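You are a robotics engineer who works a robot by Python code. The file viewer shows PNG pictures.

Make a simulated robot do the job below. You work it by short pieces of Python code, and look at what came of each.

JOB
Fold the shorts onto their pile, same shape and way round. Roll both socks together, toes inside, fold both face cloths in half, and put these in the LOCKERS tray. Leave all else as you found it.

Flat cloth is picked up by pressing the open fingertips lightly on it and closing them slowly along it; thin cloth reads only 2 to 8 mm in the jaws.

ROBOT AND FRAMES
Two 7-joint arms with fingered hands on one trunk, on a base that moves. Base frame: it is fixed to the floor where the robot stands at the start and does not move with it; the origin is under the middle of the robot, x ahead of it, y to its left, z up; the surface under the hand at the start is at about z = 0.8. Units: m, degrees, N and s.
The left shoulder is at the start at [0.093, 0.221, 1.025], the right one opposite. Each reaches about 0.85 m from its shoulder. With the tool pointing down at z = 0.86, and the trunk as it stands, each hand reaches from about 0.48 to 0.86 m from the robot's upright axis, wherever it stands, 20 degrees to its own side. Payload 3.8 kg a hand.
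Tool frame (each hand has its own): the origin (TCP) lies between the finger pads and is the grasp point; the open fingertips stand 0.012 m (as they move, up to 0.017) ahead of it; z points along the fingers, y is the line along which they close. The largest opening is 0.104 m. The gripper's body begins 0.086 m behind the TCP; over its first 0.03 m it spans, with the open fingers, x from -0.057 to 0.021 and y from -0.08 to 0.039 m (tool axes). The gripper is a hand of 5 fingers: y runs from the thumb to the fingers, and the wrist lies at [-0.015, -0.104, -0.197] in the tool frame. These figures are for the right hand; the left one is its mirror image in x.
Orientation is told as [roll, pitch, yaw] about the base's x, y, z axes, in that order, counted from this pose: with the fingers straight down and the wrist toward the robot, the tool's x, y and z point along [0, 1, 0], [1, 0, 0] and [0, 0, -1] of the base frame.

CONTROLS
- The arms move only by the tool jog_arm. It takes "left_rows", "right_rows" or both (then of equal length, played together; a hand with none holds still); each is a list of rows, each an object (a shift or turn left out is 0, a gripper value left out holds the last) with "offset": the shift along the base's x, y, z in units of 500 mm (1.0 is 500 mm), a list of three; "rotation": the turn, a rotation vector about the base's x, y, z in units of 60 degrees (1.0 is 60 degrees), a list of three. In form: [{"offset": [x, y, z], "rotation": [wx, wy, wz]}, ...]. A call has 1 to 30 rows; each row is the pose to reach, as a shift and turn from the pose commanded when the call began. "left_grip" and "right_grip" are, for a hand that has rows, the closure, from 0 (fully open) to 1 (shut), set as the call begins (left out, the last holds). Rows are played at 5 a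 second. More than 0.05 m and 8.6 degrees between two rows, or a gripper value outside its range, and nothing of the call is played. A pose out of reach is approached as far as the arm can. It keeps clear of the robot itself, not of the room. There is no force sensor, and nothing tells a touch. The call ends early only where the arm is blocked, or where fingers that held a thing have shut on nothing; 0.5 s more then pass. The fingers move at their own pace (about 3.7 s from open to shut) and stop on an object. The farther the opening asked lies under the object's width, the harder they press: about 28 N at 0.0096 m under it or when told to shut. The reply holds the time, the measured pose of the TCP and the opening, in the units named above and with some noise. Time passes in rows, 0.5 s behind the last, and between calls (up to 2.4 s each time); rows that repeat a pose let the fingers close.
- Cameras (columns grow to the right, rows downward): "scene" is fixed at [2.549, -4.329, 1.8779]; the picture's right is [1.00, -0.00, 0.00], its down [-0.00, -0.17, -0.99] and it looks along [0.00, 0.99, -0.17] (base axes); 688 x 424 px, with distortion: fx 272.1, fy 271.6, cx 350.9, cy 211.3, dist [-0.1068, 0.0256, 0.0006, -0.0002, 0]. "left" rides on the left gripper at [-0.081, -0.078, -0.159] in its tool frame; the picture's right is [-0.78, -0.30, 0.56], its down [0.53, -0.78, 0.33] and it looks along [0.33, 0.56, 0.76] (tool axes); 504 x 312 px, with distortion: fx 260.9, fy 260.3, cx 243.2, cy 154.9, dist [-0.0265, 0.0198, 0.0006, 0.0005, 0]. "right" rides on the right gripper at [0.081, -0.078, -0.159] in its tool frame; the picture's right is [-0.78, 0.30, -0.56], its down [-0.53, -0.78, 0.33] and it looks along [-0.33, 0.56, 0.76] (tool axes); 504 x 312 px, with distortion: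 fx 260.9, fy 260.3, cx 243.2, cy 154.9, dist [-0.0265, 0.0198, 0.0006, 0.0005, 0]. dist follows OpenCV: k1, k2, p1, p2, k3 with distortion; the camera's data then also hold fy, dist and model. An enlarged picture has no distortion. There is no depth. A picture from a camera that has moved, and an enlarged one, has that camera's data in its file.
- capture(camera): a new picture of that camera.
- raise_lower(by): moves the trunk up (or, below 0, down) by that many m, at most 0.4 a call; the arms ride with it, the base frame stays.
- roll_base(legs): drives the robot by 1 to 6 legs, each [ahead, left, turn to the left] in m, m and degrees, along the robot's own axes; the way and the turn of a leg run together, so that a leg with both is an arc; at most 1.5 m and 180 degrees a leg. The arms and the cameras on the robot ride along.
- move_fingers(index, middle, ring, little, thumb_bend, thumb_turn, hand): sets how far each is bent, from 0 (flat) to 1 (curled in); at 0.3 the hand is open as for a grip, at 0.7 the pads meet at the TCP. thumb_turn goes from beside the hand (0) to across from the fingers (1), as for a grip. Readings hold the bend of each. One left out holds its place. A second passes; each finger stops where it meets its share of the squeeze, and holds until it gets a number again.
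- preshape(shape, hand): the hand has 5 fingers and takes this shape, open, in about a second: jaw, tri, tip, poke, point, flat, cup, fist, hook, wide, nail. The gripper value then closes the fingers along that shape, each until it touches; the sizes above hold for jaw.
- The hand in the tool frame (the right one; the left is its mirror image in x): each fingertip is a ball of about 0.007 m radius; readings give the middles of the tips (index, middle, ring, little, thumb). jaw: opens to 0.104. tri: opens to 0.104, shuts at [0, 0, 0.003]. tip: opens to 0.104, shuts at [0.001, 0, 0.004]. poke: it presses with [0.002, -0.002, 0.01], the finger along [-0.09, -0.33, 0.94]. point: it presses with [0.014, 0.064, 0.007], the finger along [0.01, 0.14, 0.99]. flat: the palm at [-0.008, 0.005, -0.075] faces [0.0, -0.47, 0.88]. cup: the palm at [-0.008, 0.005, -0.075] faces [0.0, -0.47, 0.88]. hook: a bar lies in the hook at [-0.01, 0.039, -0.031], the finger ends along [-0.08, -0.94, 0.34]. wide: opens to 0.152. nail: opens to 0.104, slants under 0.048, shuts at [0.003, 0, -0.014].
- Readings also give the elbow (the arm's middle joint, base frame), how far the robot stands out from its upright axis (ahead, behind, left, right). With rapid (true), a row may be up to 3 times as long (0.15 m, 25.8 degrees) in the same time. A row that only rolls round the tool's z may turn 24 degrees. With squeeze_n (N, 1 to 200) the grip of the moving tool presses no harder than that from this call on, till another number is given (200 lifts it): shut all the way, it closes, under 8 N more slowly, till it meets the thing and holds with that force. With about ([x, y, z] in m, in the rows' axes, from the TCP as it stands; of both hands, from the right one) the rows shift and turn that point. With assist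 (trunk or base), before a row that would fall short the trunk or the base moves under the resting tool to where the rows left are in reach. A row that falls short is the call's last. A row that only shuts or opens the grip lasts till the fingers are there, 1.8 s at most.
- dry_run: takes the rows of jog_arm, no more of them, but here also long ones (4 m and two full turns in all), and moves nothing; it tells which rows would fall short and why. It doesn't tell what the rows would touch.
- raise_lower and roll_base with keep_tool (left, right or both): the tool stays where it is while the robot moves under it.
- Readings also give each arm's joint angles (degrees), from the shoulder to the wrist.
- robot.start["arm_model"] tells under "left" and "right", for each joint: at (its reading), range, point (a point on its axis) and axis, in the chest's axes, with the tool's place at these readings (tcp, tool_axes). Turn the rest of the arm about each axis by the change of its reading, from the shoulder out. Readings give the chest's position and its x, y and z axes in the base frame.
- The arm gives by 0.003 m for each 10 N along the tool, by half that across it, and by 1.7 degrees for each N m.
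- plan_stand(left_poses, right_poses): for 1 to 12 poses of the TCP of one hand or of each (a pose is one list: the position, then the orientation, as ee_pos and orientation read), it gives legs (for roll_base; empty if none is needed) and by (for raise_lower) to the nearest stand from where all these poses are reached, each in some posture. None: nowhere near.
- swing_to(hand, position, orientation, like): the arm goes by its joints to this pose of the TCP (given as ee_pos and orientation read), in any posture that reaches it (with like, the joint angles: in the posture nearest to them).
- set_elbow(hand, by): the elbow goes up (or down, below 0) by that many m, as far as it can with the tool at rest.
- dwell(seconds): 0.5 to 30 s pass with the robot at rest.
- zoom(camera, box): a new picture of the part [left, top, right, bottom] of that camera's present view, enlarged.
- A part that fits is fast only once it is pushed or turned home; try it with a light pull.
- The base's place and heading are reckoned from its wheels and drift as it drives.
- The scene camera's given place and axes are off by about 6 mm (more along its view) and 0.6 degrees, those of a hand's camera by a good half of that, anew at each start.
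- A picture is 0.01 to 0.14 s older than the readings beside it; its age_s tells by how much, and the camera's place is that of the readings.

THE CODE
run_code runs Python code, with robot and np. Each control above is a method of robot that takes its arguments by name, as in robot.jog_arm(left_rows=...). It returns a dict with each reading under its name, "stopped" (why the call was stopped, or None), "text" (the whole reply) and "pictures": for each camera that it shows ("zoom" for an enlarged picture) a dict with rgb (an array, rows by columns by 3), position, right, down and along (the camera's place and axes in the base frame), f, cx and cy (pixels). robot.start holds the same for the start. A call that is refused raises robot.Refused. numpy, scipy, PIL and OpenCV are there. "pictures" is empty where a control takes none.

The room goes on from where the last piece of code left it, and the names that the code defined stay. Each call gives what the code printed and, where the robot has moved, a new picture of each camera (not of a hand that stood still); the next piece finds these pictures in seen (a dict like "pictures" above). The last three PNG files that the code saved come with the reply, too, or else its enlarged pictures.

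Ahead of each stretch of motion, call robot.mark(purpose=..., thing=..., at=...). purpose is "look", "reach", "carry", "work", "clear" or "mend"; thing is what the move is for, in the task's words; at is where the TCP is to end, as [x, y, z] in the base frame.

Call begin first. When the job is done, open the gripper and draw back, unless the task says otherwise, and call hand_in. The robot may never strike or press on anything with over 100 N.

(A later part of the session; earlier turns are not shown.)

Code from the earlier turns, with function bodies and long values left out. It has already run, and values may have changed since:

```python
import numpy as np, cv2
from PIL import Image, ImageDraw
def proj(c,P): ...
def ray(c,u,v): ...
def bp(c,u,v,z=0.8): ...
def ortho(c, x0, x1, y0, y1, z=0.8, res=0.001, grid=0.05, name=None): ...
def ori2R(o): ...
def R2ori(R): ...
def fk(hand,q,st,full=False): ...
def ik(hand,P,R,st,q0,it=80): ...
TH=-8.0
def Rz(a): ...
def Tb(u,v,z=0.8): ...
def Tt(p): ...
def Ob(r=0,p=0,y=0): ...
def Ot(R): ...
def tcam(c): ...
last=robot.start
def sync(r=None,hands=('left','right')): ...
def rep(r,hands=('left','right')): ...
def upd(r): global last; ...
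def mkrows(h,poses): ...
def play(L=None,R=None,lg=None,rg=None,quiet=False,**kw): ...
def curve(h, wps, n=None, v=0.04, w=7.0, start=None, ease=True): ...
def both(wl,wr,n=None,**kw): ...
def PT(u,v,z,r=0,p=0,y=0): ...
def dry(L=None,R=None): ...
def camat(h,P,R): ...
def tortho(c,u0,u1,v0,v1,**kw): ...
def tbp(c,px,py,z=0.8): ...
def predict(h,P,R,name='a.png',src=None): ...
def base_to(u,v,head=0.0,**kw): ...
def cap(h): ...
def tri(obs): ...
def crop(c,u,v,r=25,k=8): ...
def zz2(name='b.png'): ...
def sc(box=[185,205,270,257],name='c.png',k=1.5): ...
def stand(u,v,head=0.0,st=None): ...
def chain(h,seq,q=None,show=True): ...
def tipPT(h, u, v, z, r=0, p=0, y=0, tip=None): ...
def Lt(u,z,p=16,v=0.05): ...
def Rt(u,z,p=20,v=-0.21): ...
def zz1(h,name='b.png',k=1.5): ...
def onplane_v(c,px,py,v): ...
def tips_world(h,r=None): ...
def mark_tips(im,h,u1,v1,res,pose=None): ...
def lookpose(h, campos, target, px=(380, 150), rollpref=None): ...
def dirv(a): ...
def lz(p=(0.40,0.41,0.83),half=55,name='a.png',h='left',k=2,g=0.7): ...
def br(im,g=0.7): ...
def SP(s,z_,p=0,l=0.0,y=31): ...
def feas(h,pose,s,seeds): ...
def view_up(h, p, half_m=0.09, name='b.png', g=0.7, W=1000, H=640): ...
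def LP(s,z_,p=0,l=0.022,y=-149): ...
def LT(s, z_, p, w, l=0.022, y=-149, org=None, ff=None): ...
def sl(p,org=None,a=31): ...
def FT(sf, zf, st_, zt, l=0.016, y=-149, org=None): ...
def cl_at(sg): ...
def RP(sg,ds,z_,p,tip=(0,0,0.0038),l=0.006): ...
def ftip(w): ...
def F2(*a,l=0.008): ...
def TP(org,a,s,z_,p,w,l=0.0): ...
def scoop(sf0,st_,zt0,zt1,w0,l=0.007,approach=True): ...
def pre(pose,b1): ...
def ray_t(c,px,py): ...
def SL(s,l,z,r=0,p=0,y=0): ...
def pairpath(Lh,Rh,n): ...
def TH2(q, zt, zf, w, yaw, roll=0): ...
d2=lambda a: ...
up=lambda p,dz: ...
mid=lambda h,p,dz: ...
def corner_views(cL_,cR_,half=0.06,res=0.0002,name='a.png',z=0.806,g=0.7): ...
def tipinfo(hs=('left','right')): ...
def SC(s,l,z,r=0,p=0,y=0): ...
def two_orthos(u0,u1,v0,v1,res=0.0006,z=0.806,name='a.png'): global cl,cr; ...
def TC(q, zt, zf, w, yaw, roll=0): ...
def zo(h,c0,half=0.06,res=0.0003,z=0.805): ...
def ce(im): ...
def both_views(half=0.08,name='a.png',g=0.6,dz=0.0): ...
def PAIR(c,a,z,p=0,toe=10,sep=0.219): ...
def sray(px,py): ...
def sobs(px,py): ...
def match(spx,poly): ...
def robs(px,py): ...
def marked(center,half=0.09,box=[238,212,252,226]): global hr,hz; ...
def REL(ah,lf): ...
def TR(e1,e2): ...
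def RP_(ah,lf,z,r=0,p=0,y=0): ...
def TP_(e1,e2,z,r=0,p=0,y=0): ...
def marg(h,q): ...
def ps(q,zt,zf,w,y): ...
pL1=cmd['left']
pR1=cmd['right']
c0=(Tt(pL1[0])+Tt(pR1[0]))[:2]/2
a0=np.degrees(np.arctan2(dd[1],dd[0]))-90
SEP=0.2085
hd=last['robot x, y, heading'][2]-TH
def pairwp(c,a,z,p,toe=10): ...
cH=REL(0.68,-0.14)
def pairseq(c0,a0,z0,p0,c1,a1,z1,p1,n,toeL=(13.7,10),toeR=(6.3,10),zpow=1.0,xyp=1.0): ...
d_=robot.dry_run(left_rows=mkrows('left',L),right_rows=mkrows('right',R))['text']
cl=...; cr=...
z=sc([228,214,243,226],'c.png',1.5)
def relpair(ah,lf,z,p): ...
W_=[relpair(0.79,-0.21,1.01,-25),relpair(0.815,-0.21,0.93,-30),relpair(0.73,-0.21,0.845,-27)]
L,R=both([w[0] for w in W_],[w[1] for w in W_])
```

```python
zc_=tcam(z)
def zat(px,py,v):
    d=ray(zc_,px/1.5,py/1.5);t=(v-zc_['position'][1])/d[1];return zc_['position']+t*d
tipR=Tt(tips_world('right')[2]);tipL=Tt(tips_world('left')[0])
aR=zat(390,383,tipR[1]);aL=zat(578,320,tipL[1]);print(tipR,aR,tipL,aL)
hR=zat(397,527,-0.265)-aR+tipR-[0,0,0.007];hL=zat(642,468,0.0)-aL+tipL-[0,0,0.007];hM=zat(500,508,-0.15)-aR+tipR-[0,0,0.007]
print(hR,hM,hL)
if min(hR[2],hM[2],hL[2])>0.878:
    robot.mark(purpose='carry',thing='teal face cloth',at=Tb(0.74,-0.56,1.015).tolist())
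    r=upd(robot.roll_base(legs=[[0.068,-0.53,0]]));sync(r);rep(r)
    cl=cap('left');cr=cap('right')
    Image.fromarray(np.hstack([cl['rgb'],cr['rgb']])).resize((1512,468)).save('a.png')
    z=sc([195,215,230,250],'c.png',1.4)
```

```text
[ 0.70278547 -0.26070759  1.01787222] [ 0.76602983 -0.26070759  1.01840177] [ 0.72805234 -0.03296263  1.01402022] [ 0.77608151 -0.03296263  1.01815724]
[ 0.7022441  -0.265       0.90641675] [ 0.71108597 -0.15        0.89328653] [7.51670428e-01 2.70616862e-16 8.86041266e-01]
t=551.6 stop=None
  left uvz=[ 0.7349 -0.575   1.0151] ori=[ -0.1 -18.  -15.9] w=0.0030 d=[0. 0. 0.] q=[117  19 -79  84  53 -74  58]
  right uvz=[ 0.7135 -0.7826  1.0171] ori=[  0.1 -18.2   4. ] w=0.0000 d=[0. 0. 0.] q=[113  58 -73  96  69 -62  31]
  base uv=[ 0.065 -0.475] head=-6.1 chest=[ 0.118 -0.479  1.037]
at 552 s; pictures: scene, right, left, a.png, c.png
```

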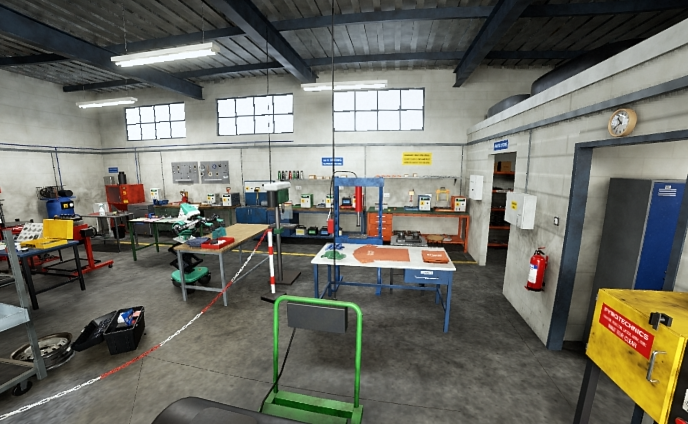

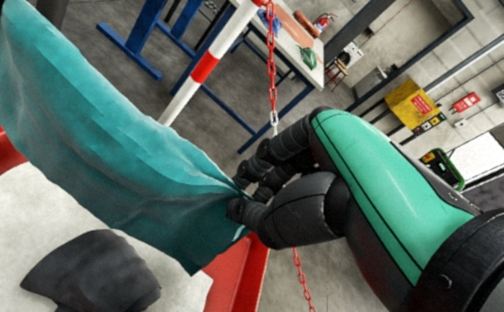

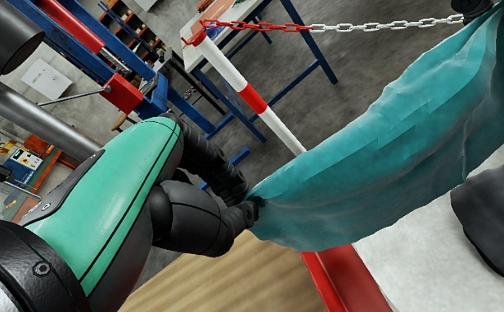

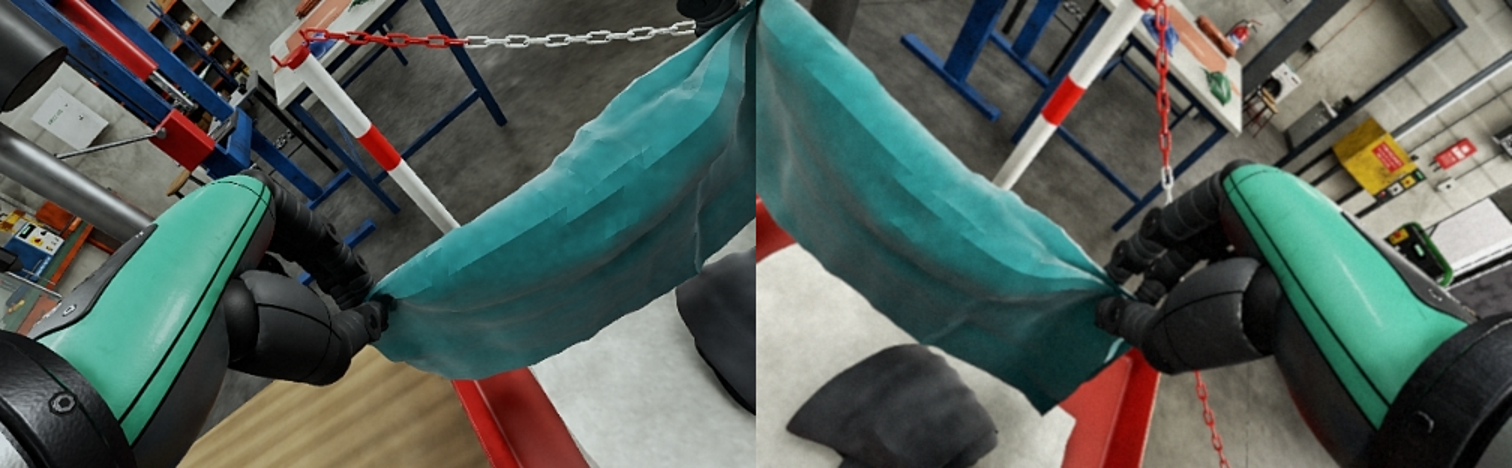

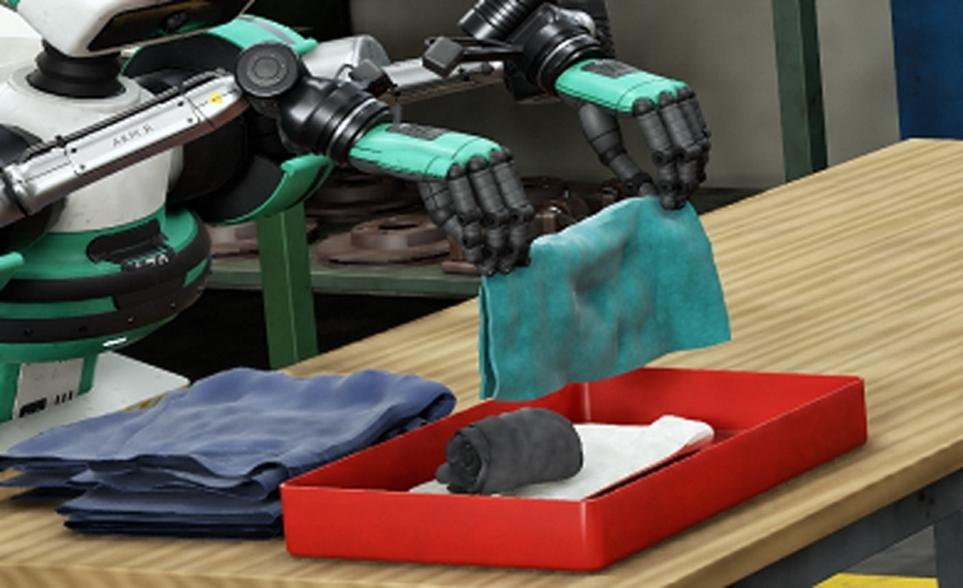

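```python
two_orthos(0.56,0.92,-0.95,-0.50,res=0.0007,z=0.862,name='a.png')
two_orthos(0.56,0.92,-0.95,-0.50,res=0.0007,z=0.82,name='b.png')
print(np.round(Tt(cl['position']),3),np.round(Tt(cr['position']),3))
```

```text
[ 0.592 -0.618  1.142] [ 0.585 -0.711  1.144]
at 553 s; pictures: a.png, b.png
```

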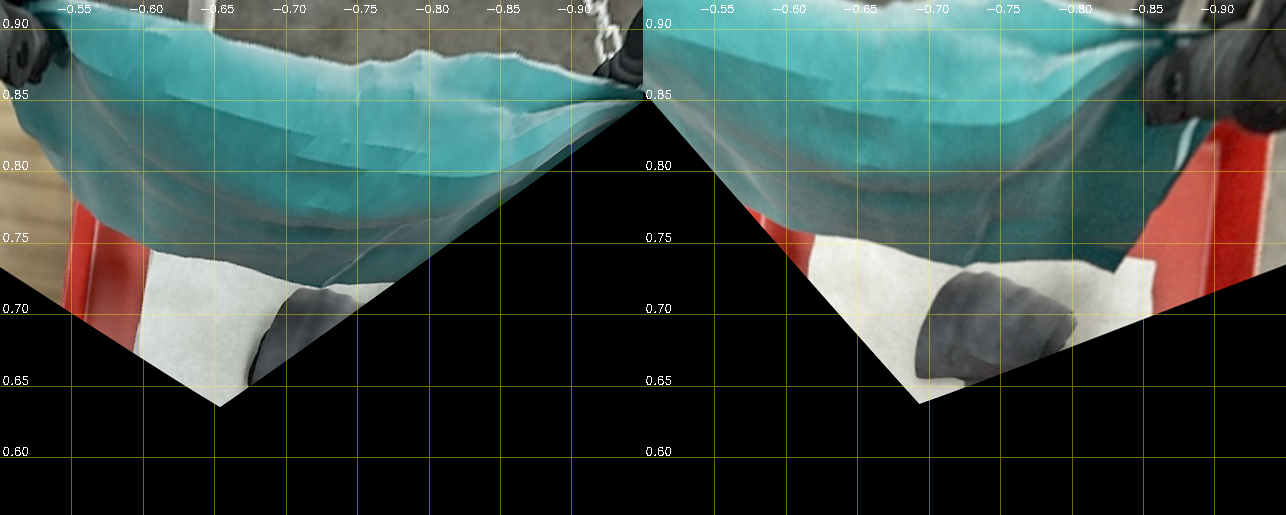

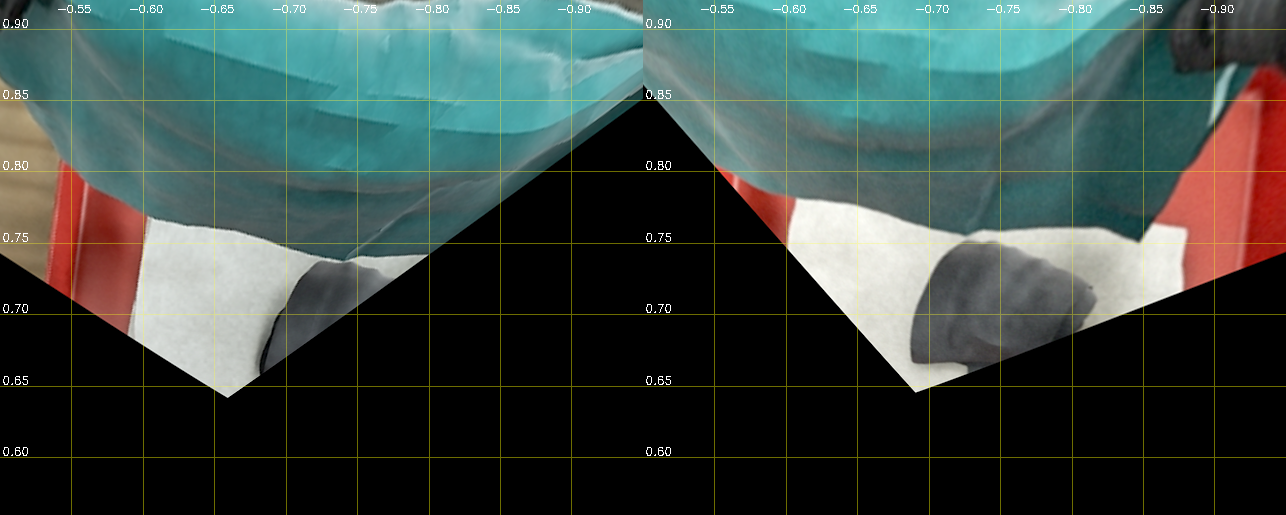

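```python
z=sc([200,220,224,248],None or 'c.png',1.0)
zc_=tcam(z)
print(z['rgb'].shape)
Image.fromarray(cv2.resize(z['rgb'],None,fx=2,fy=2,interpolation=cv2.INTER_CUBIC)).save('c.png')
print(np.round([Tt(p) for p in tips_world('right')],4));print(np.round([Tt(p) for p in tips_world('left')],4))
```

```text
(420, 688, 3)
[[ 0.7249 -0.7742  1.0158]
 [ 0.7217 -0.7951  1.0165]
 [ 0.7166 -0.8086  1.016 ]
 [ 0.715  -0.825   1.0296]
 [ 0.7065 -0.7792  1.0114]]
[[ 0.7452 -0.5798  1.0141]
 [ 0.7461 -0.5682  1.0143]
 [ 0.746  -0.5494  1.0162]
 [ 0.7477 -0.5339  1.028 ]
 [ 0.7304 -0.5744  1.0127]]
at 553 s; pictures: c.png
```

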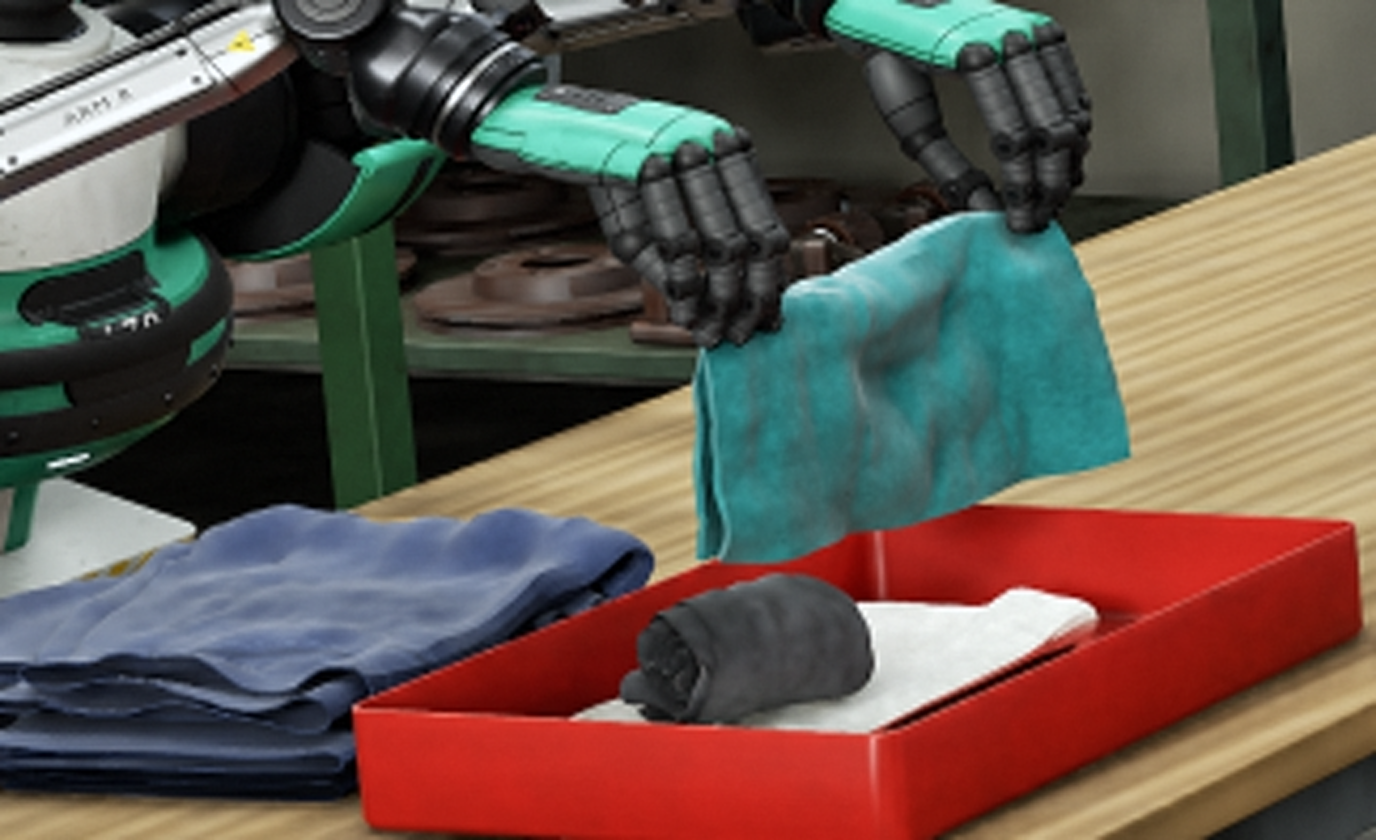

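```python
def zat(px,py,v,k=2):
    d=ray(zc_,px/k,py/k);t=(v-zc_['position'][1])/d[1];return zc_['position']+t*d
offs=[]
for (px,py),tp in (((708,336),Tt(tips_world('right')[2])),((738,333),Tt(tips_world('right')[1])),((1020,221),Tt(tips_world('left')[0]))):
    o=zat(px,py,tp[1])-tp;offs.append(o);print(np.round(o,4))
o=np.mean(offs,0)
for nm,px,py,v in (('near right outer',354,706,-0.911),('far right (round)',878,736,-0.941),('far left outer',1353,522,-0.568),('near left',878,520,-0.543),('teal R corner',722,560,-0.812),('teal L corner',1130,456,-0.54),('roll far',874,655,-0.715),('white loop L',1097,610,-0.60)):
    print(nm,np.round(zat(px,py,v)-o,4))
```

```text
[ 0.1359 -0.      0.0145]
[ 0.1363 -0.      0.0122]
[ 0.1135 -0.      0.0183]
near right outer [ 0.6065 -0.911   0.8639]
far right (round) [ 0.8853 -0.941   0.8704]
far left outer [ 0.8869 -0.568   0.8673]
near left [ 0.6145 -0.543   0.8513]
teal R corner [ 0.7232 -0.812   0.9094]
teal L corner [ 0.7521 -0.54    0.8886]
roll far [ 0.7273 -0.715   0.8357]
white loop L [ 0.7676 -0.6     0.8268]
at 553 s; pictures: none, as the robot has not moved
```

```python
TN=np.array([0.629,-0.543]);TA=-6.2
def trpair(e1,z,p,e2=0.187,dzR=0.0,da=0.0):
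    l,r_=PAIR(TR(e1,e2),TA+da,z,p,toe=10,sep=SEP);return l,up(r_,dzR)
W_=[trpair(0.17,1.015,-21),trpair(0.208,0.995,-24,dzR=-0.005),trpair(0.23,0.96,-27,dzR=-0.012,da=2),trpair(0.25,0.93,-29,dzR=-0.015,da=3)]
L,R=both([w[0] for w in W_],[w[1] for w in W_],n=14)
print(np.round([np.linalg.norm(l[0]-r_[0]) for l,r_ in zip(L,R)],4))
d_=robot.dry_run(left_rows=mkrows('left',L),right_rows=mkrows('right',R))['text'];print(d_[:300])
if d_.startswith('every row'):
    robot.mark(purpose='carry',thing='teal face cloth',at=trpair(0.153,0.848,-25)[0][0].tolist())
    play(L,R)
    z=sc([200,222,224,250],'c.png',1.6)
    cl=cap('left');cr=cap('right')
    Image.fromarray(np.hstack([cl['rgb'],cr['rgb']])).resize((1512,468)).save('a.png')
```

```text
[0.2096 0.2104 0.2111 0.2114 0.2111 0.2097 0.2085 0.2085 0.2088 0.2088
 0.2088 0.2088 0.2089 0.2089]
every row is in reach
left fingertips at the last pose, as now bent (base frame): [[0.774, -0.772, 0.932], [0.776, -0.76, 0.931], [0.776, -0.741, 0.932], [0.778, -0.725, 0.943], [0.76, -0.765, 0.927]]
right fingertips at the last pose, as now bent (base frame): [[0.736, -0.963, 0.918], [0.731, -0.98
t=556.4 stop=None
  left uvz=[ 0.8625 -0.6519  0.9296] ori=[  0.1 -29.1 -13.4] w=0.0030 d=[-0.6 -0.1 -0.4] q=[109  -7 -88  39  38 -46  60]
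  right uvz=[ 0.8518 -0.8598  0.9167] ori=[ -0.2 -29.    6.9] w=0.0000 d=[ 0.2  0.2 -0.8] q=[ 99  44 -72  59  77 -32   1]
  base uv=[ 0.065 -0.475] head=-6.1 chest=[ 0.118 -0.479  1.037]
at 557 s; pictures: scene, right, left, c.png, a.png
```

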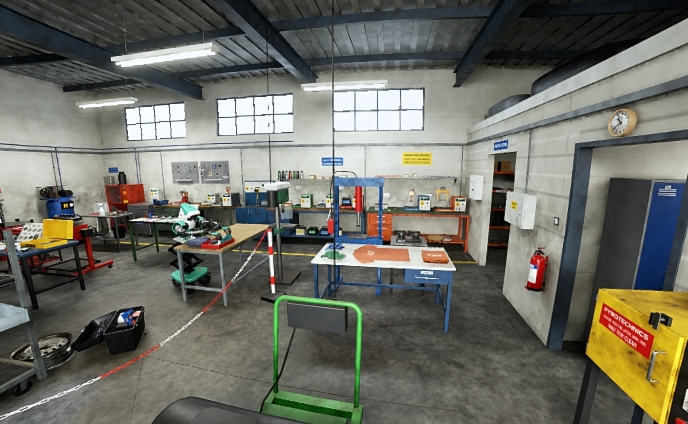

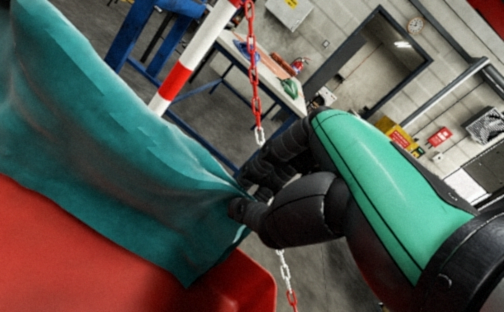

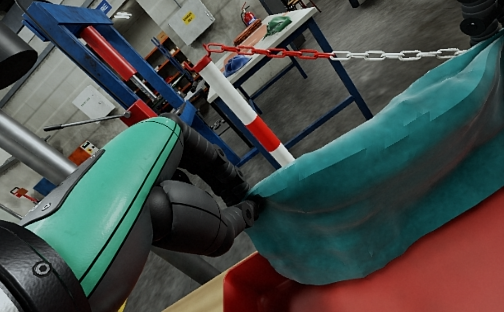

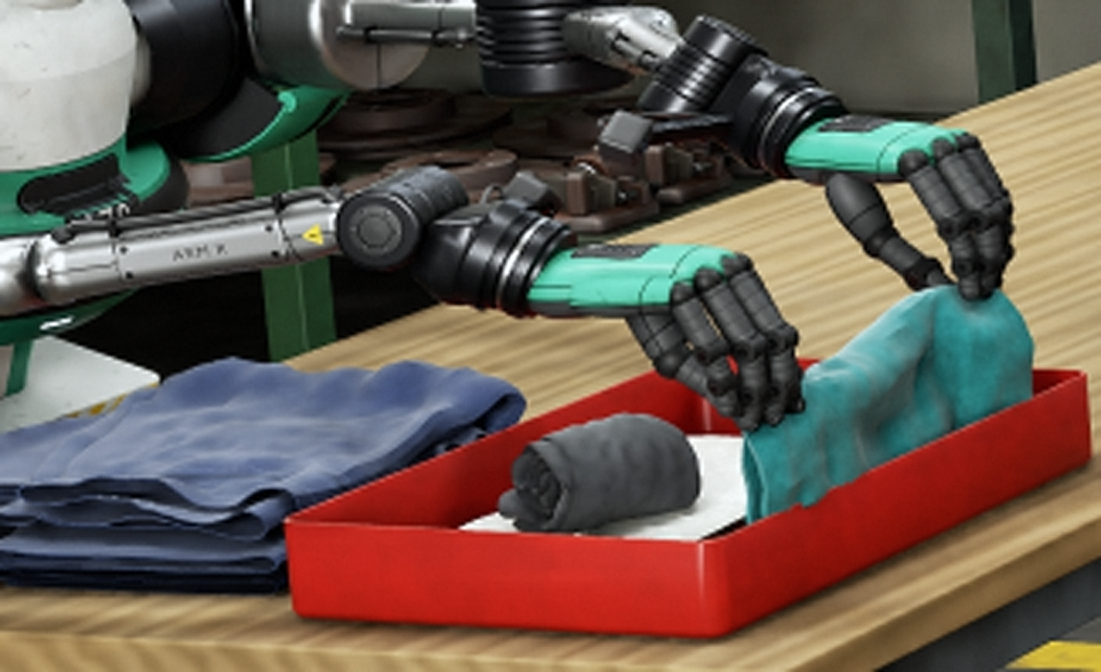

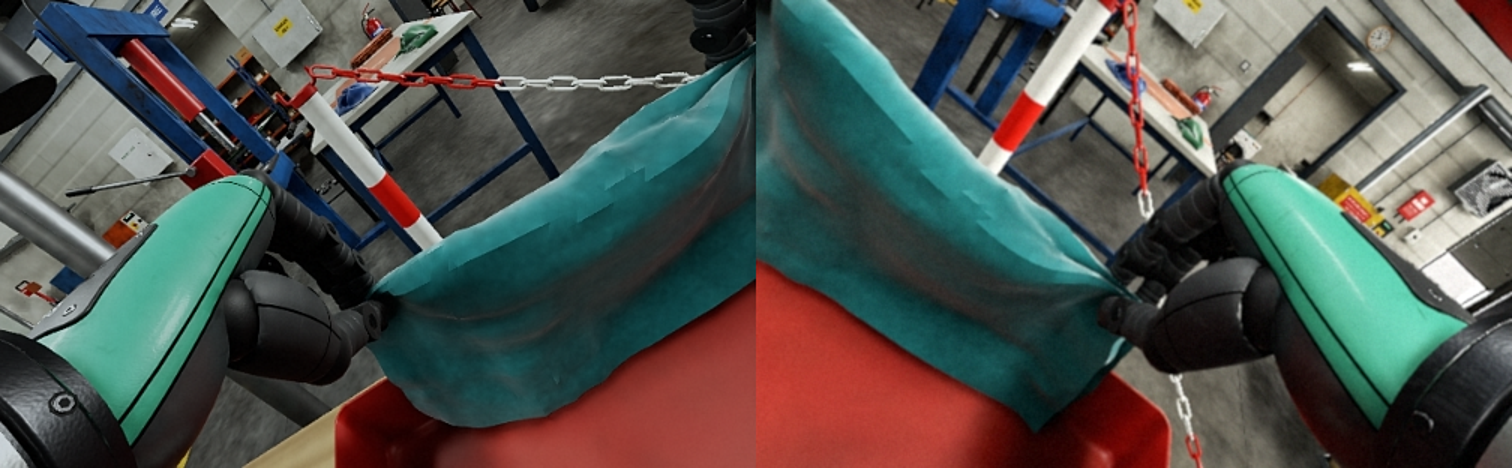

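```python
two_orthos(0.72,0.98,-0.96,-0.55,res=0.0006,z=0.807,name='a.png')
vl=view_up('left',(0.85,-0.69,0.83),0.11,'b.png',g=0.6)
vr=view_up('right',(0.84,-0.83,0.83),0.11,'c.png',g=0.6)
print(np.round(Tt(cl['position']),3),np.round(Tt(cr['position']),3),TR(0.268,0.05),TR(0.268,0.32))
```

```text
[ 0.701 -0.697  1.03 ] [ 0.698 -0.797  1.018] [ 0.89003249 -0.62165138] [ 0.86087266 -0.89007214]
at 557 s; pictures: a.png, b.png, c.png
```

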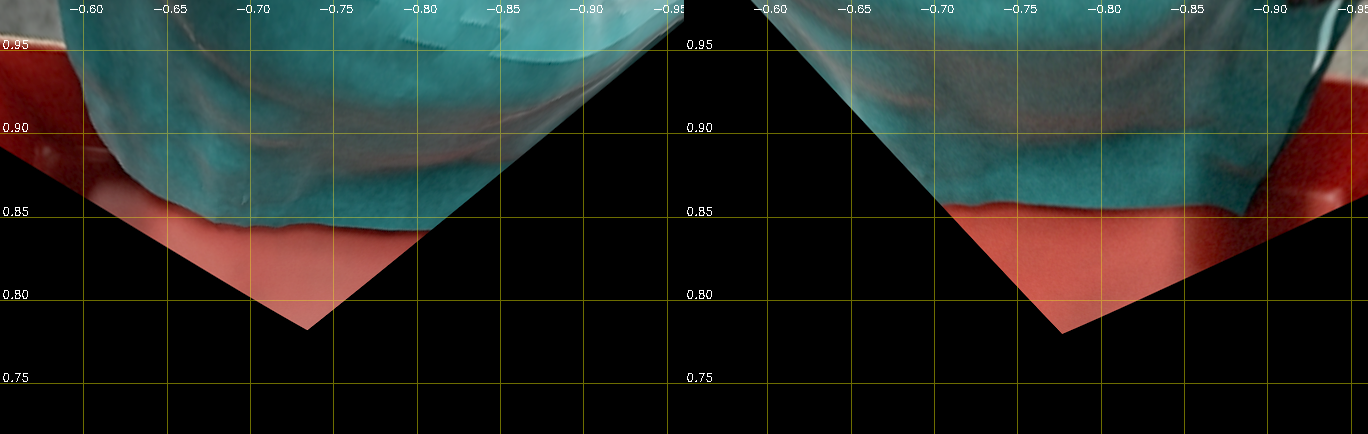

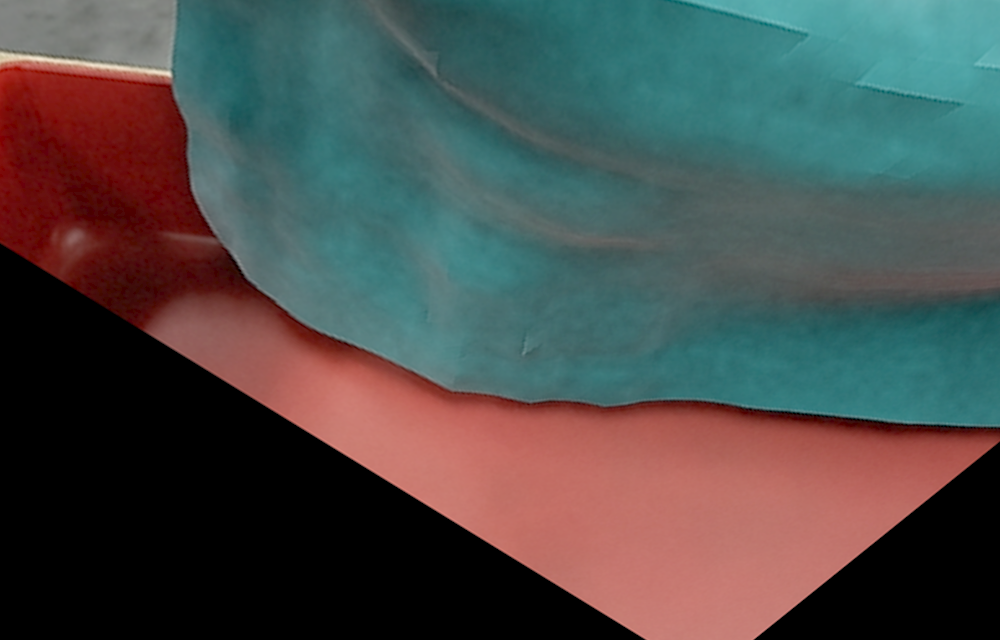

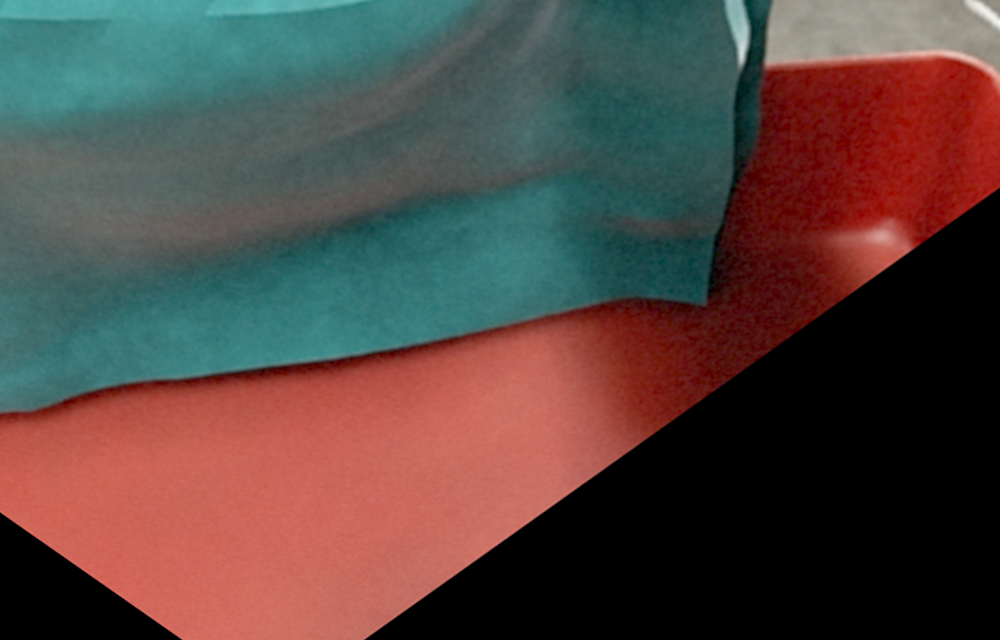

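```python
W_=[trpair(0.226,0.9295,-30,dzR=-0.015,da=3),trpair(0.2,0.919,-31,dzR=-0.015,da=3),trpair(0.176,0.896,-31,dzR=-0.012,da=3.5)]
L,R=both([w[0] for w in W_],[w[1] for w in W_],n=8)
d_=robot.dry_run(left_rows=mkrows('left',L),right_rows=mkrows('right',R))['text'];print(d_[:30])
if d_.startswith('every row'):
    play(L,R)
    z=sc([200,222,224,250],'c.png',1.6)
    cl=cap('left');cr=cap('right')
    Image.fromarray(br(np.hstack([cl['rgb'],cr['rgb']]),0.7)).resize((1512,468)).save('a.png')
```

```text
every row is in reach
left fin
t=558.9 stop=None
  left uvz=[ 0.7885 -0.644   0.8957] ori=[  0.  -31.1 -12.8] w=0.0030 d=[-0.2 -0.2 -0.3] q=[108   7 -93  72  26 -60  80]
  right uvz=[ 0.7787 -0.8518  0.8863] ori=[  0.4 -31.2   7. ] w=0.0000 d=[-0.1  0.2 -0.2] q=[ 92  61 -74  86  61 -26  24]
  base uv=[ 0.065 -0.475] head=-6.1 chest=[ 0.118 -0.479  1.036]
at 559 s; pictures: scene, right, left, c.png, a.png
```

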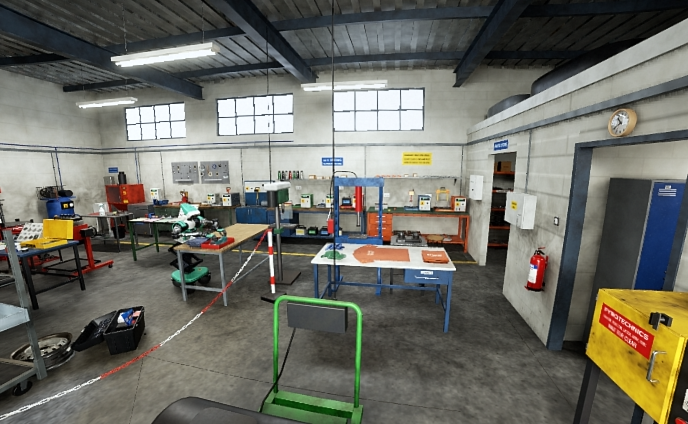

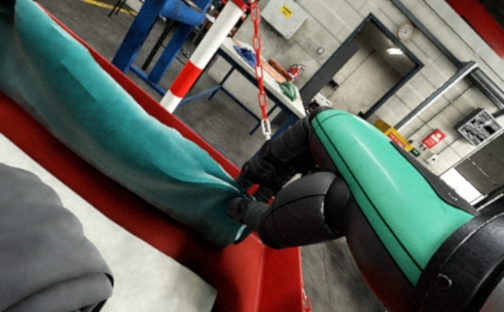

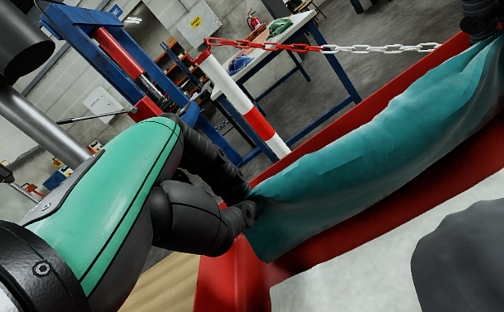

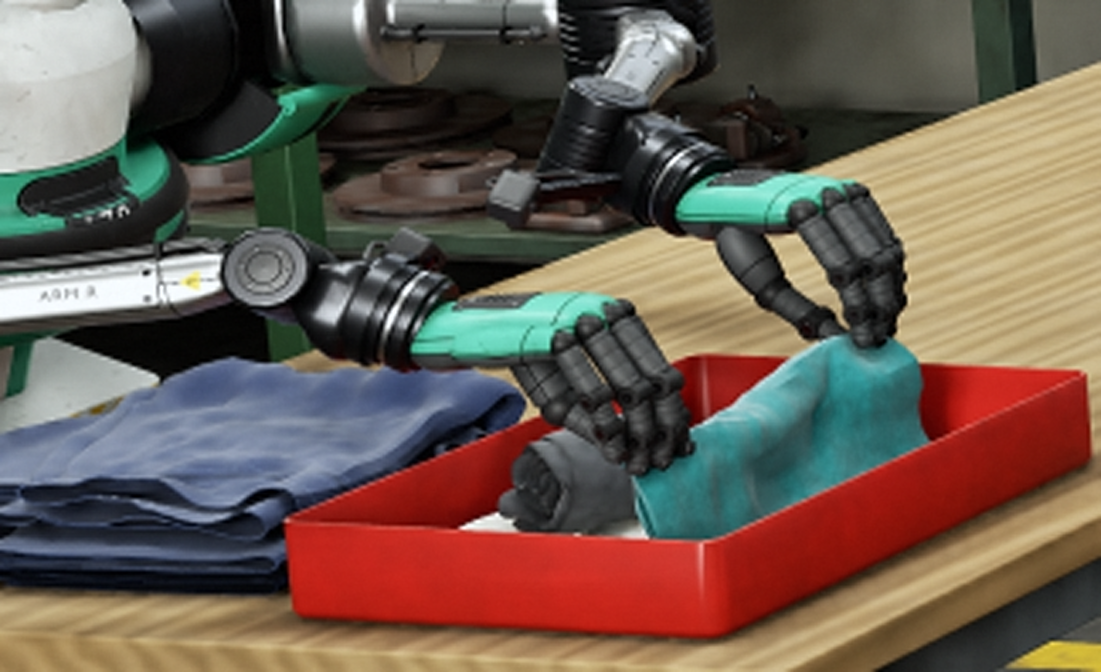

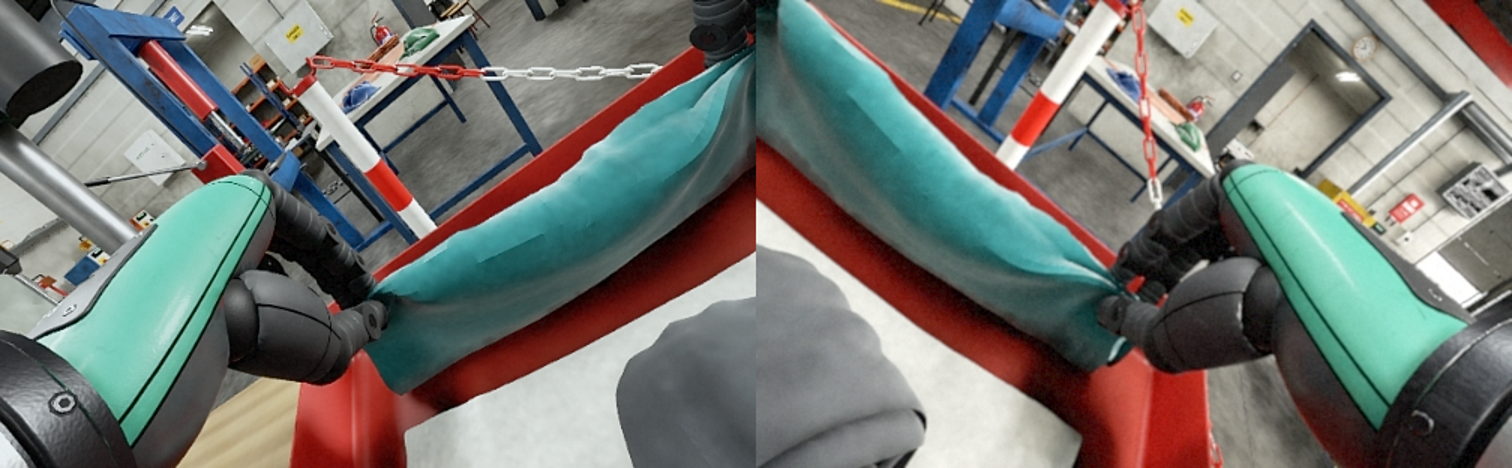

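```python
print(np.round(Tt(last['right_elbow']),3),np.round(Tt(last['left_elbow']),3))
W_=[trpair(0.159,0.872,-27,dzR=-0.008,da=3.5),trpair(0.148,0.851,-22,dzR=-0.005,da=3.5)]
L,R=both([w[0] for w in W_],[w[1] for w in W_],n=6)
d_=robot.dry_run(left_rows=mkrows('left',L),right_rows=mkrows('right',R))['text'];print(d_[:30])
if d_.startswith('every row'):
    play(L,R)
    z=sc([200,222,224,250],'c.png',1.6)
    cl=cap('left');cr=cap('right')
    Image.fromarray(br(np.hstack([cl['rgb'],cr['rgb']]),0.7)).resize((1512,468)).save('a.png')
```

```text
[ 0.268 -0.961  0.991] [ 0.47  -0.286  1.027]
every row is in reach
left fin
t=560.6 stop=None
  left uvz=[ 0.761  -0.6411  0.8506] ori=[ -0.1 -22.1 -12.5] w=0.0030 d=[ 0.2 -0.4 -0.4] q=[105   7 -92  74  32 -63  76]
  right uvz=[ 0.751  -0.8489  0.8481] ori=[  0.1 -22.1   7.1] w=0.0000 d=[-0.1  0.1 -0.4] q=[ 92  62 -75  88  65 -34  22]
  base uv=[ 0.065 -0.475] head=-6.1 chest=[ 0.118 -0.48   1.036]
at 561 s; pictures: scene, right, left, c.png, a.png
```

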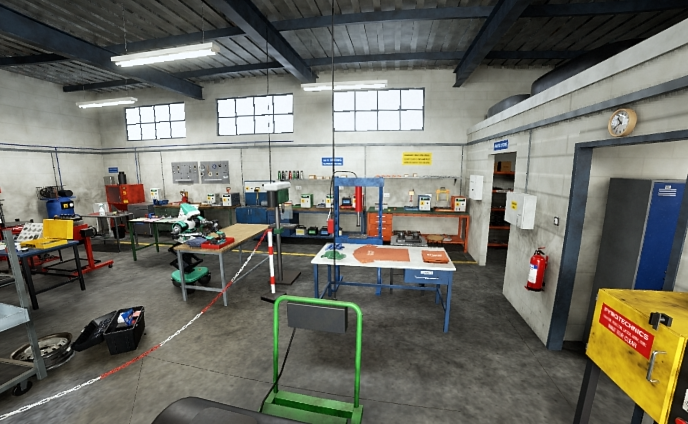

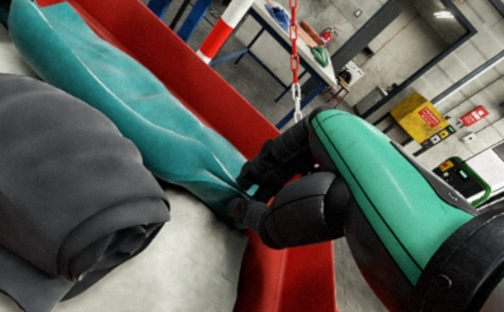

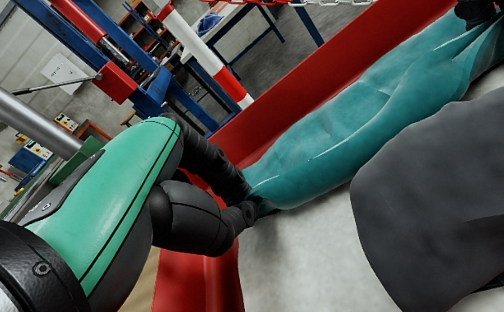

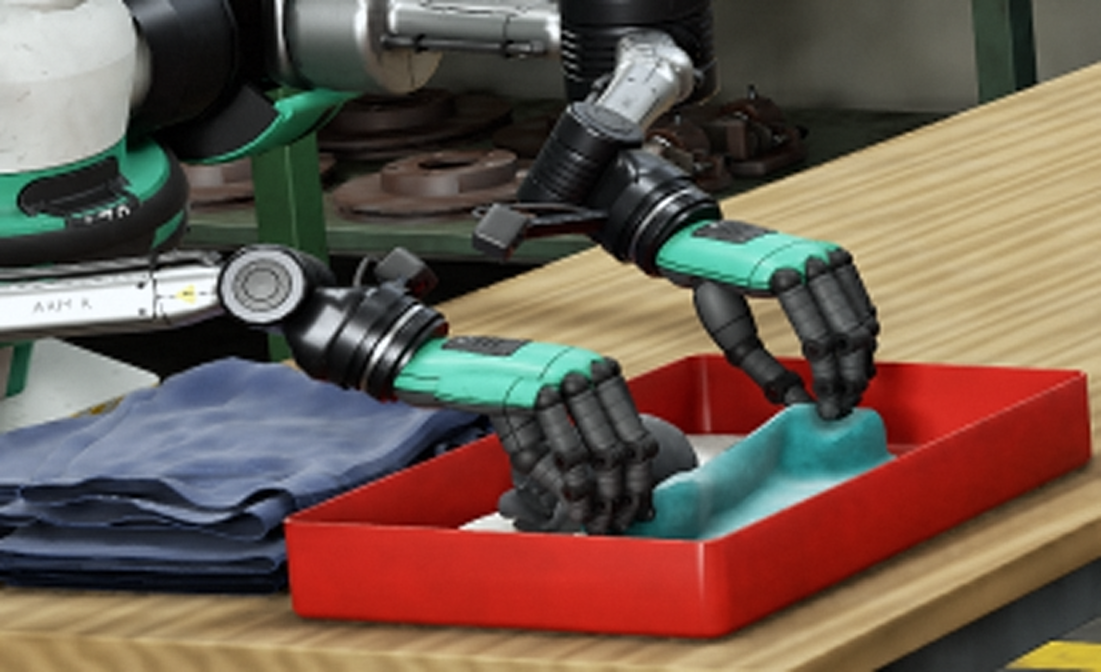

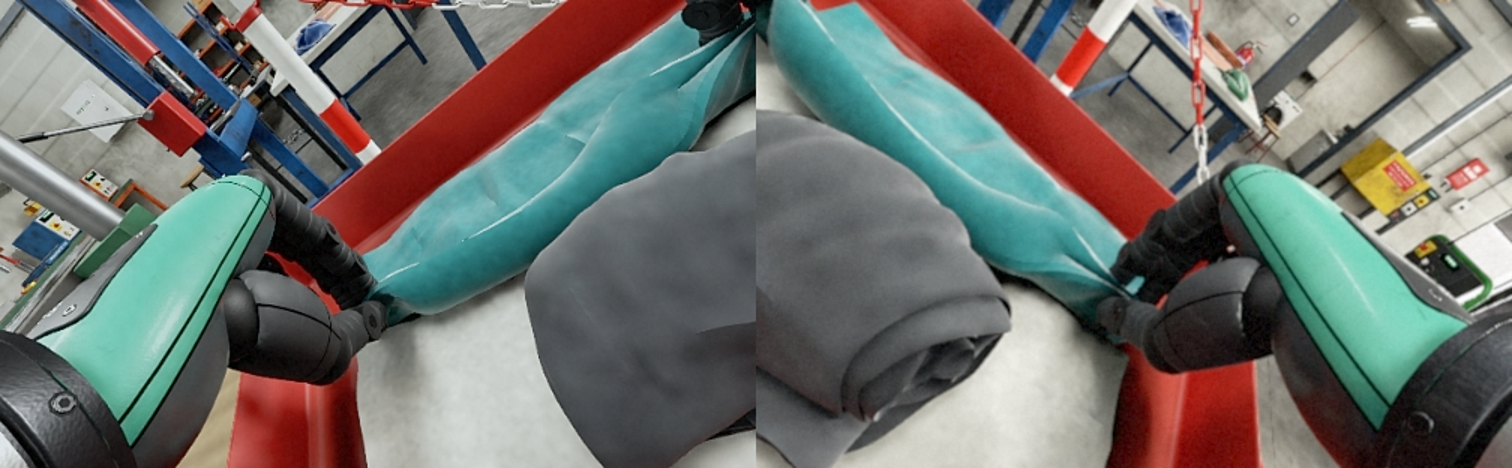

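```python
two_orthos(0.68,0.92,-0.93,-0.57,res=0.00055,z=0.845,name='a.png')
two_orthos(0.68,0.92,-0.93,-0.57,res=0.00055,z=0.812,name='b.png')
print(np.round(Tt(cl['position']),3),np.round(Tt(cr['position']),3))
tipinfo()
```

```text
[ 0.613 -0.691  0.969] [ 0.61  -0.785  0.967]
left z [0.8521 0.8487 0.852  0.8635 0.8477] moved mm [13.2 17.5 21.9 24.4 22.6]
right z [0.8469 0.8483 0.8471 0.8605 0.8435] moved mm [19.7 23.7 31.4 32.6 27.4]
at 561 s; pictures: a.png, b.png
```

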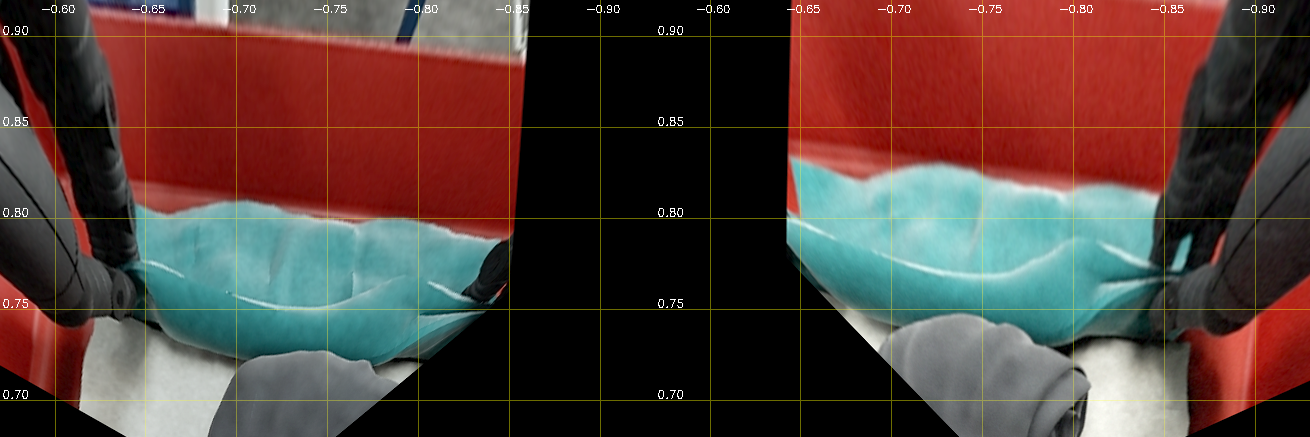

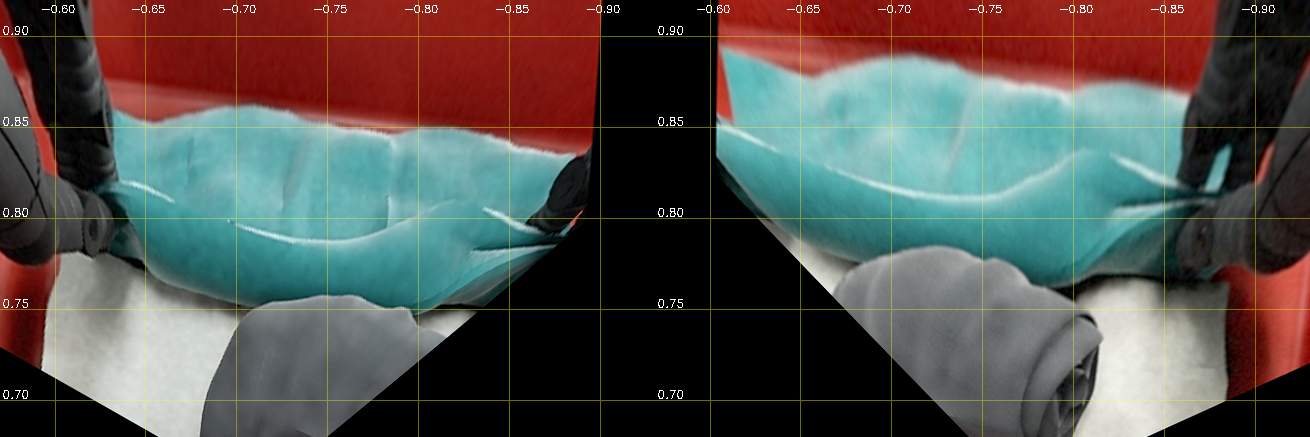

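```python
W_=[trpair(0.135,0.847,-25,dzR=-0.004,da=3.5)]
L,R=both([w[0] for w in W_],[w[1] for w in W_],n=3)
play(L,R)
robot.mark(purpose='clear',thing='teal face cloth',at=up(L[-1],0.045)[0].tolist())
Wo=trpair(0.131,0.853,-20,dzR=-0.004,da=3.5)
L,R=both([Wo[0]],[Wo[1]],n=6)
play(L,R,lg=1-0.042/0.104,rg=1-0.042/0.104)
z=sc([200,222,224,250],'c.png',1.6)
cl=cap('left');cr=cap('right')
Image.fromarray(br(np.hstack([cl['rgb'],cr['rgb']]),0.7)).resize((1512,468)).save('a.png')
```

```text
t=561.7 stop=None
  left uvz=[ 0.7479 -0.6391  0.8471] ori=[  0.  -25.1 -12.7] w=0.0030 d=[0.  0.2 0.1] q=[105   9 -95  80  27 -64  82]
  right uvz=[ 0.738  -0.8475  0.8456] ori=[ -0.1 -25.    7.2] w=0.0000 d=[-0.1  0.1  0.1] q=[ 89  66 -75  93  59 -30  27]
  base uv=[ 0.065 -0.475] head=-6.1 chest=[ 0.118 -0.479  1.037]
t=563.8 stop=None
  left uvz=[ 0.7442 -0.6394  0.8529] ori=[ -0.1 -20.1 -12.6] w=0.0437 d=[ 0.3 -0.5 -0.1] q=[106   8 -92  77  35 -65  76]
  right uvz=[ 0.7344 -0.8475  0.8512] ori=[ -0.1 -20.    7.2] w=0.0429 d=[ 0.3 -0.4 -0.3] q=[ 92  65 -75  92  65 -37  22]
  base uv=[ 0.065 -0.475] head=-6.1 chest=[ 0.118 -0.479  1.037]
at 564 s; pictures: scene, right, left, c.png, a.png
```

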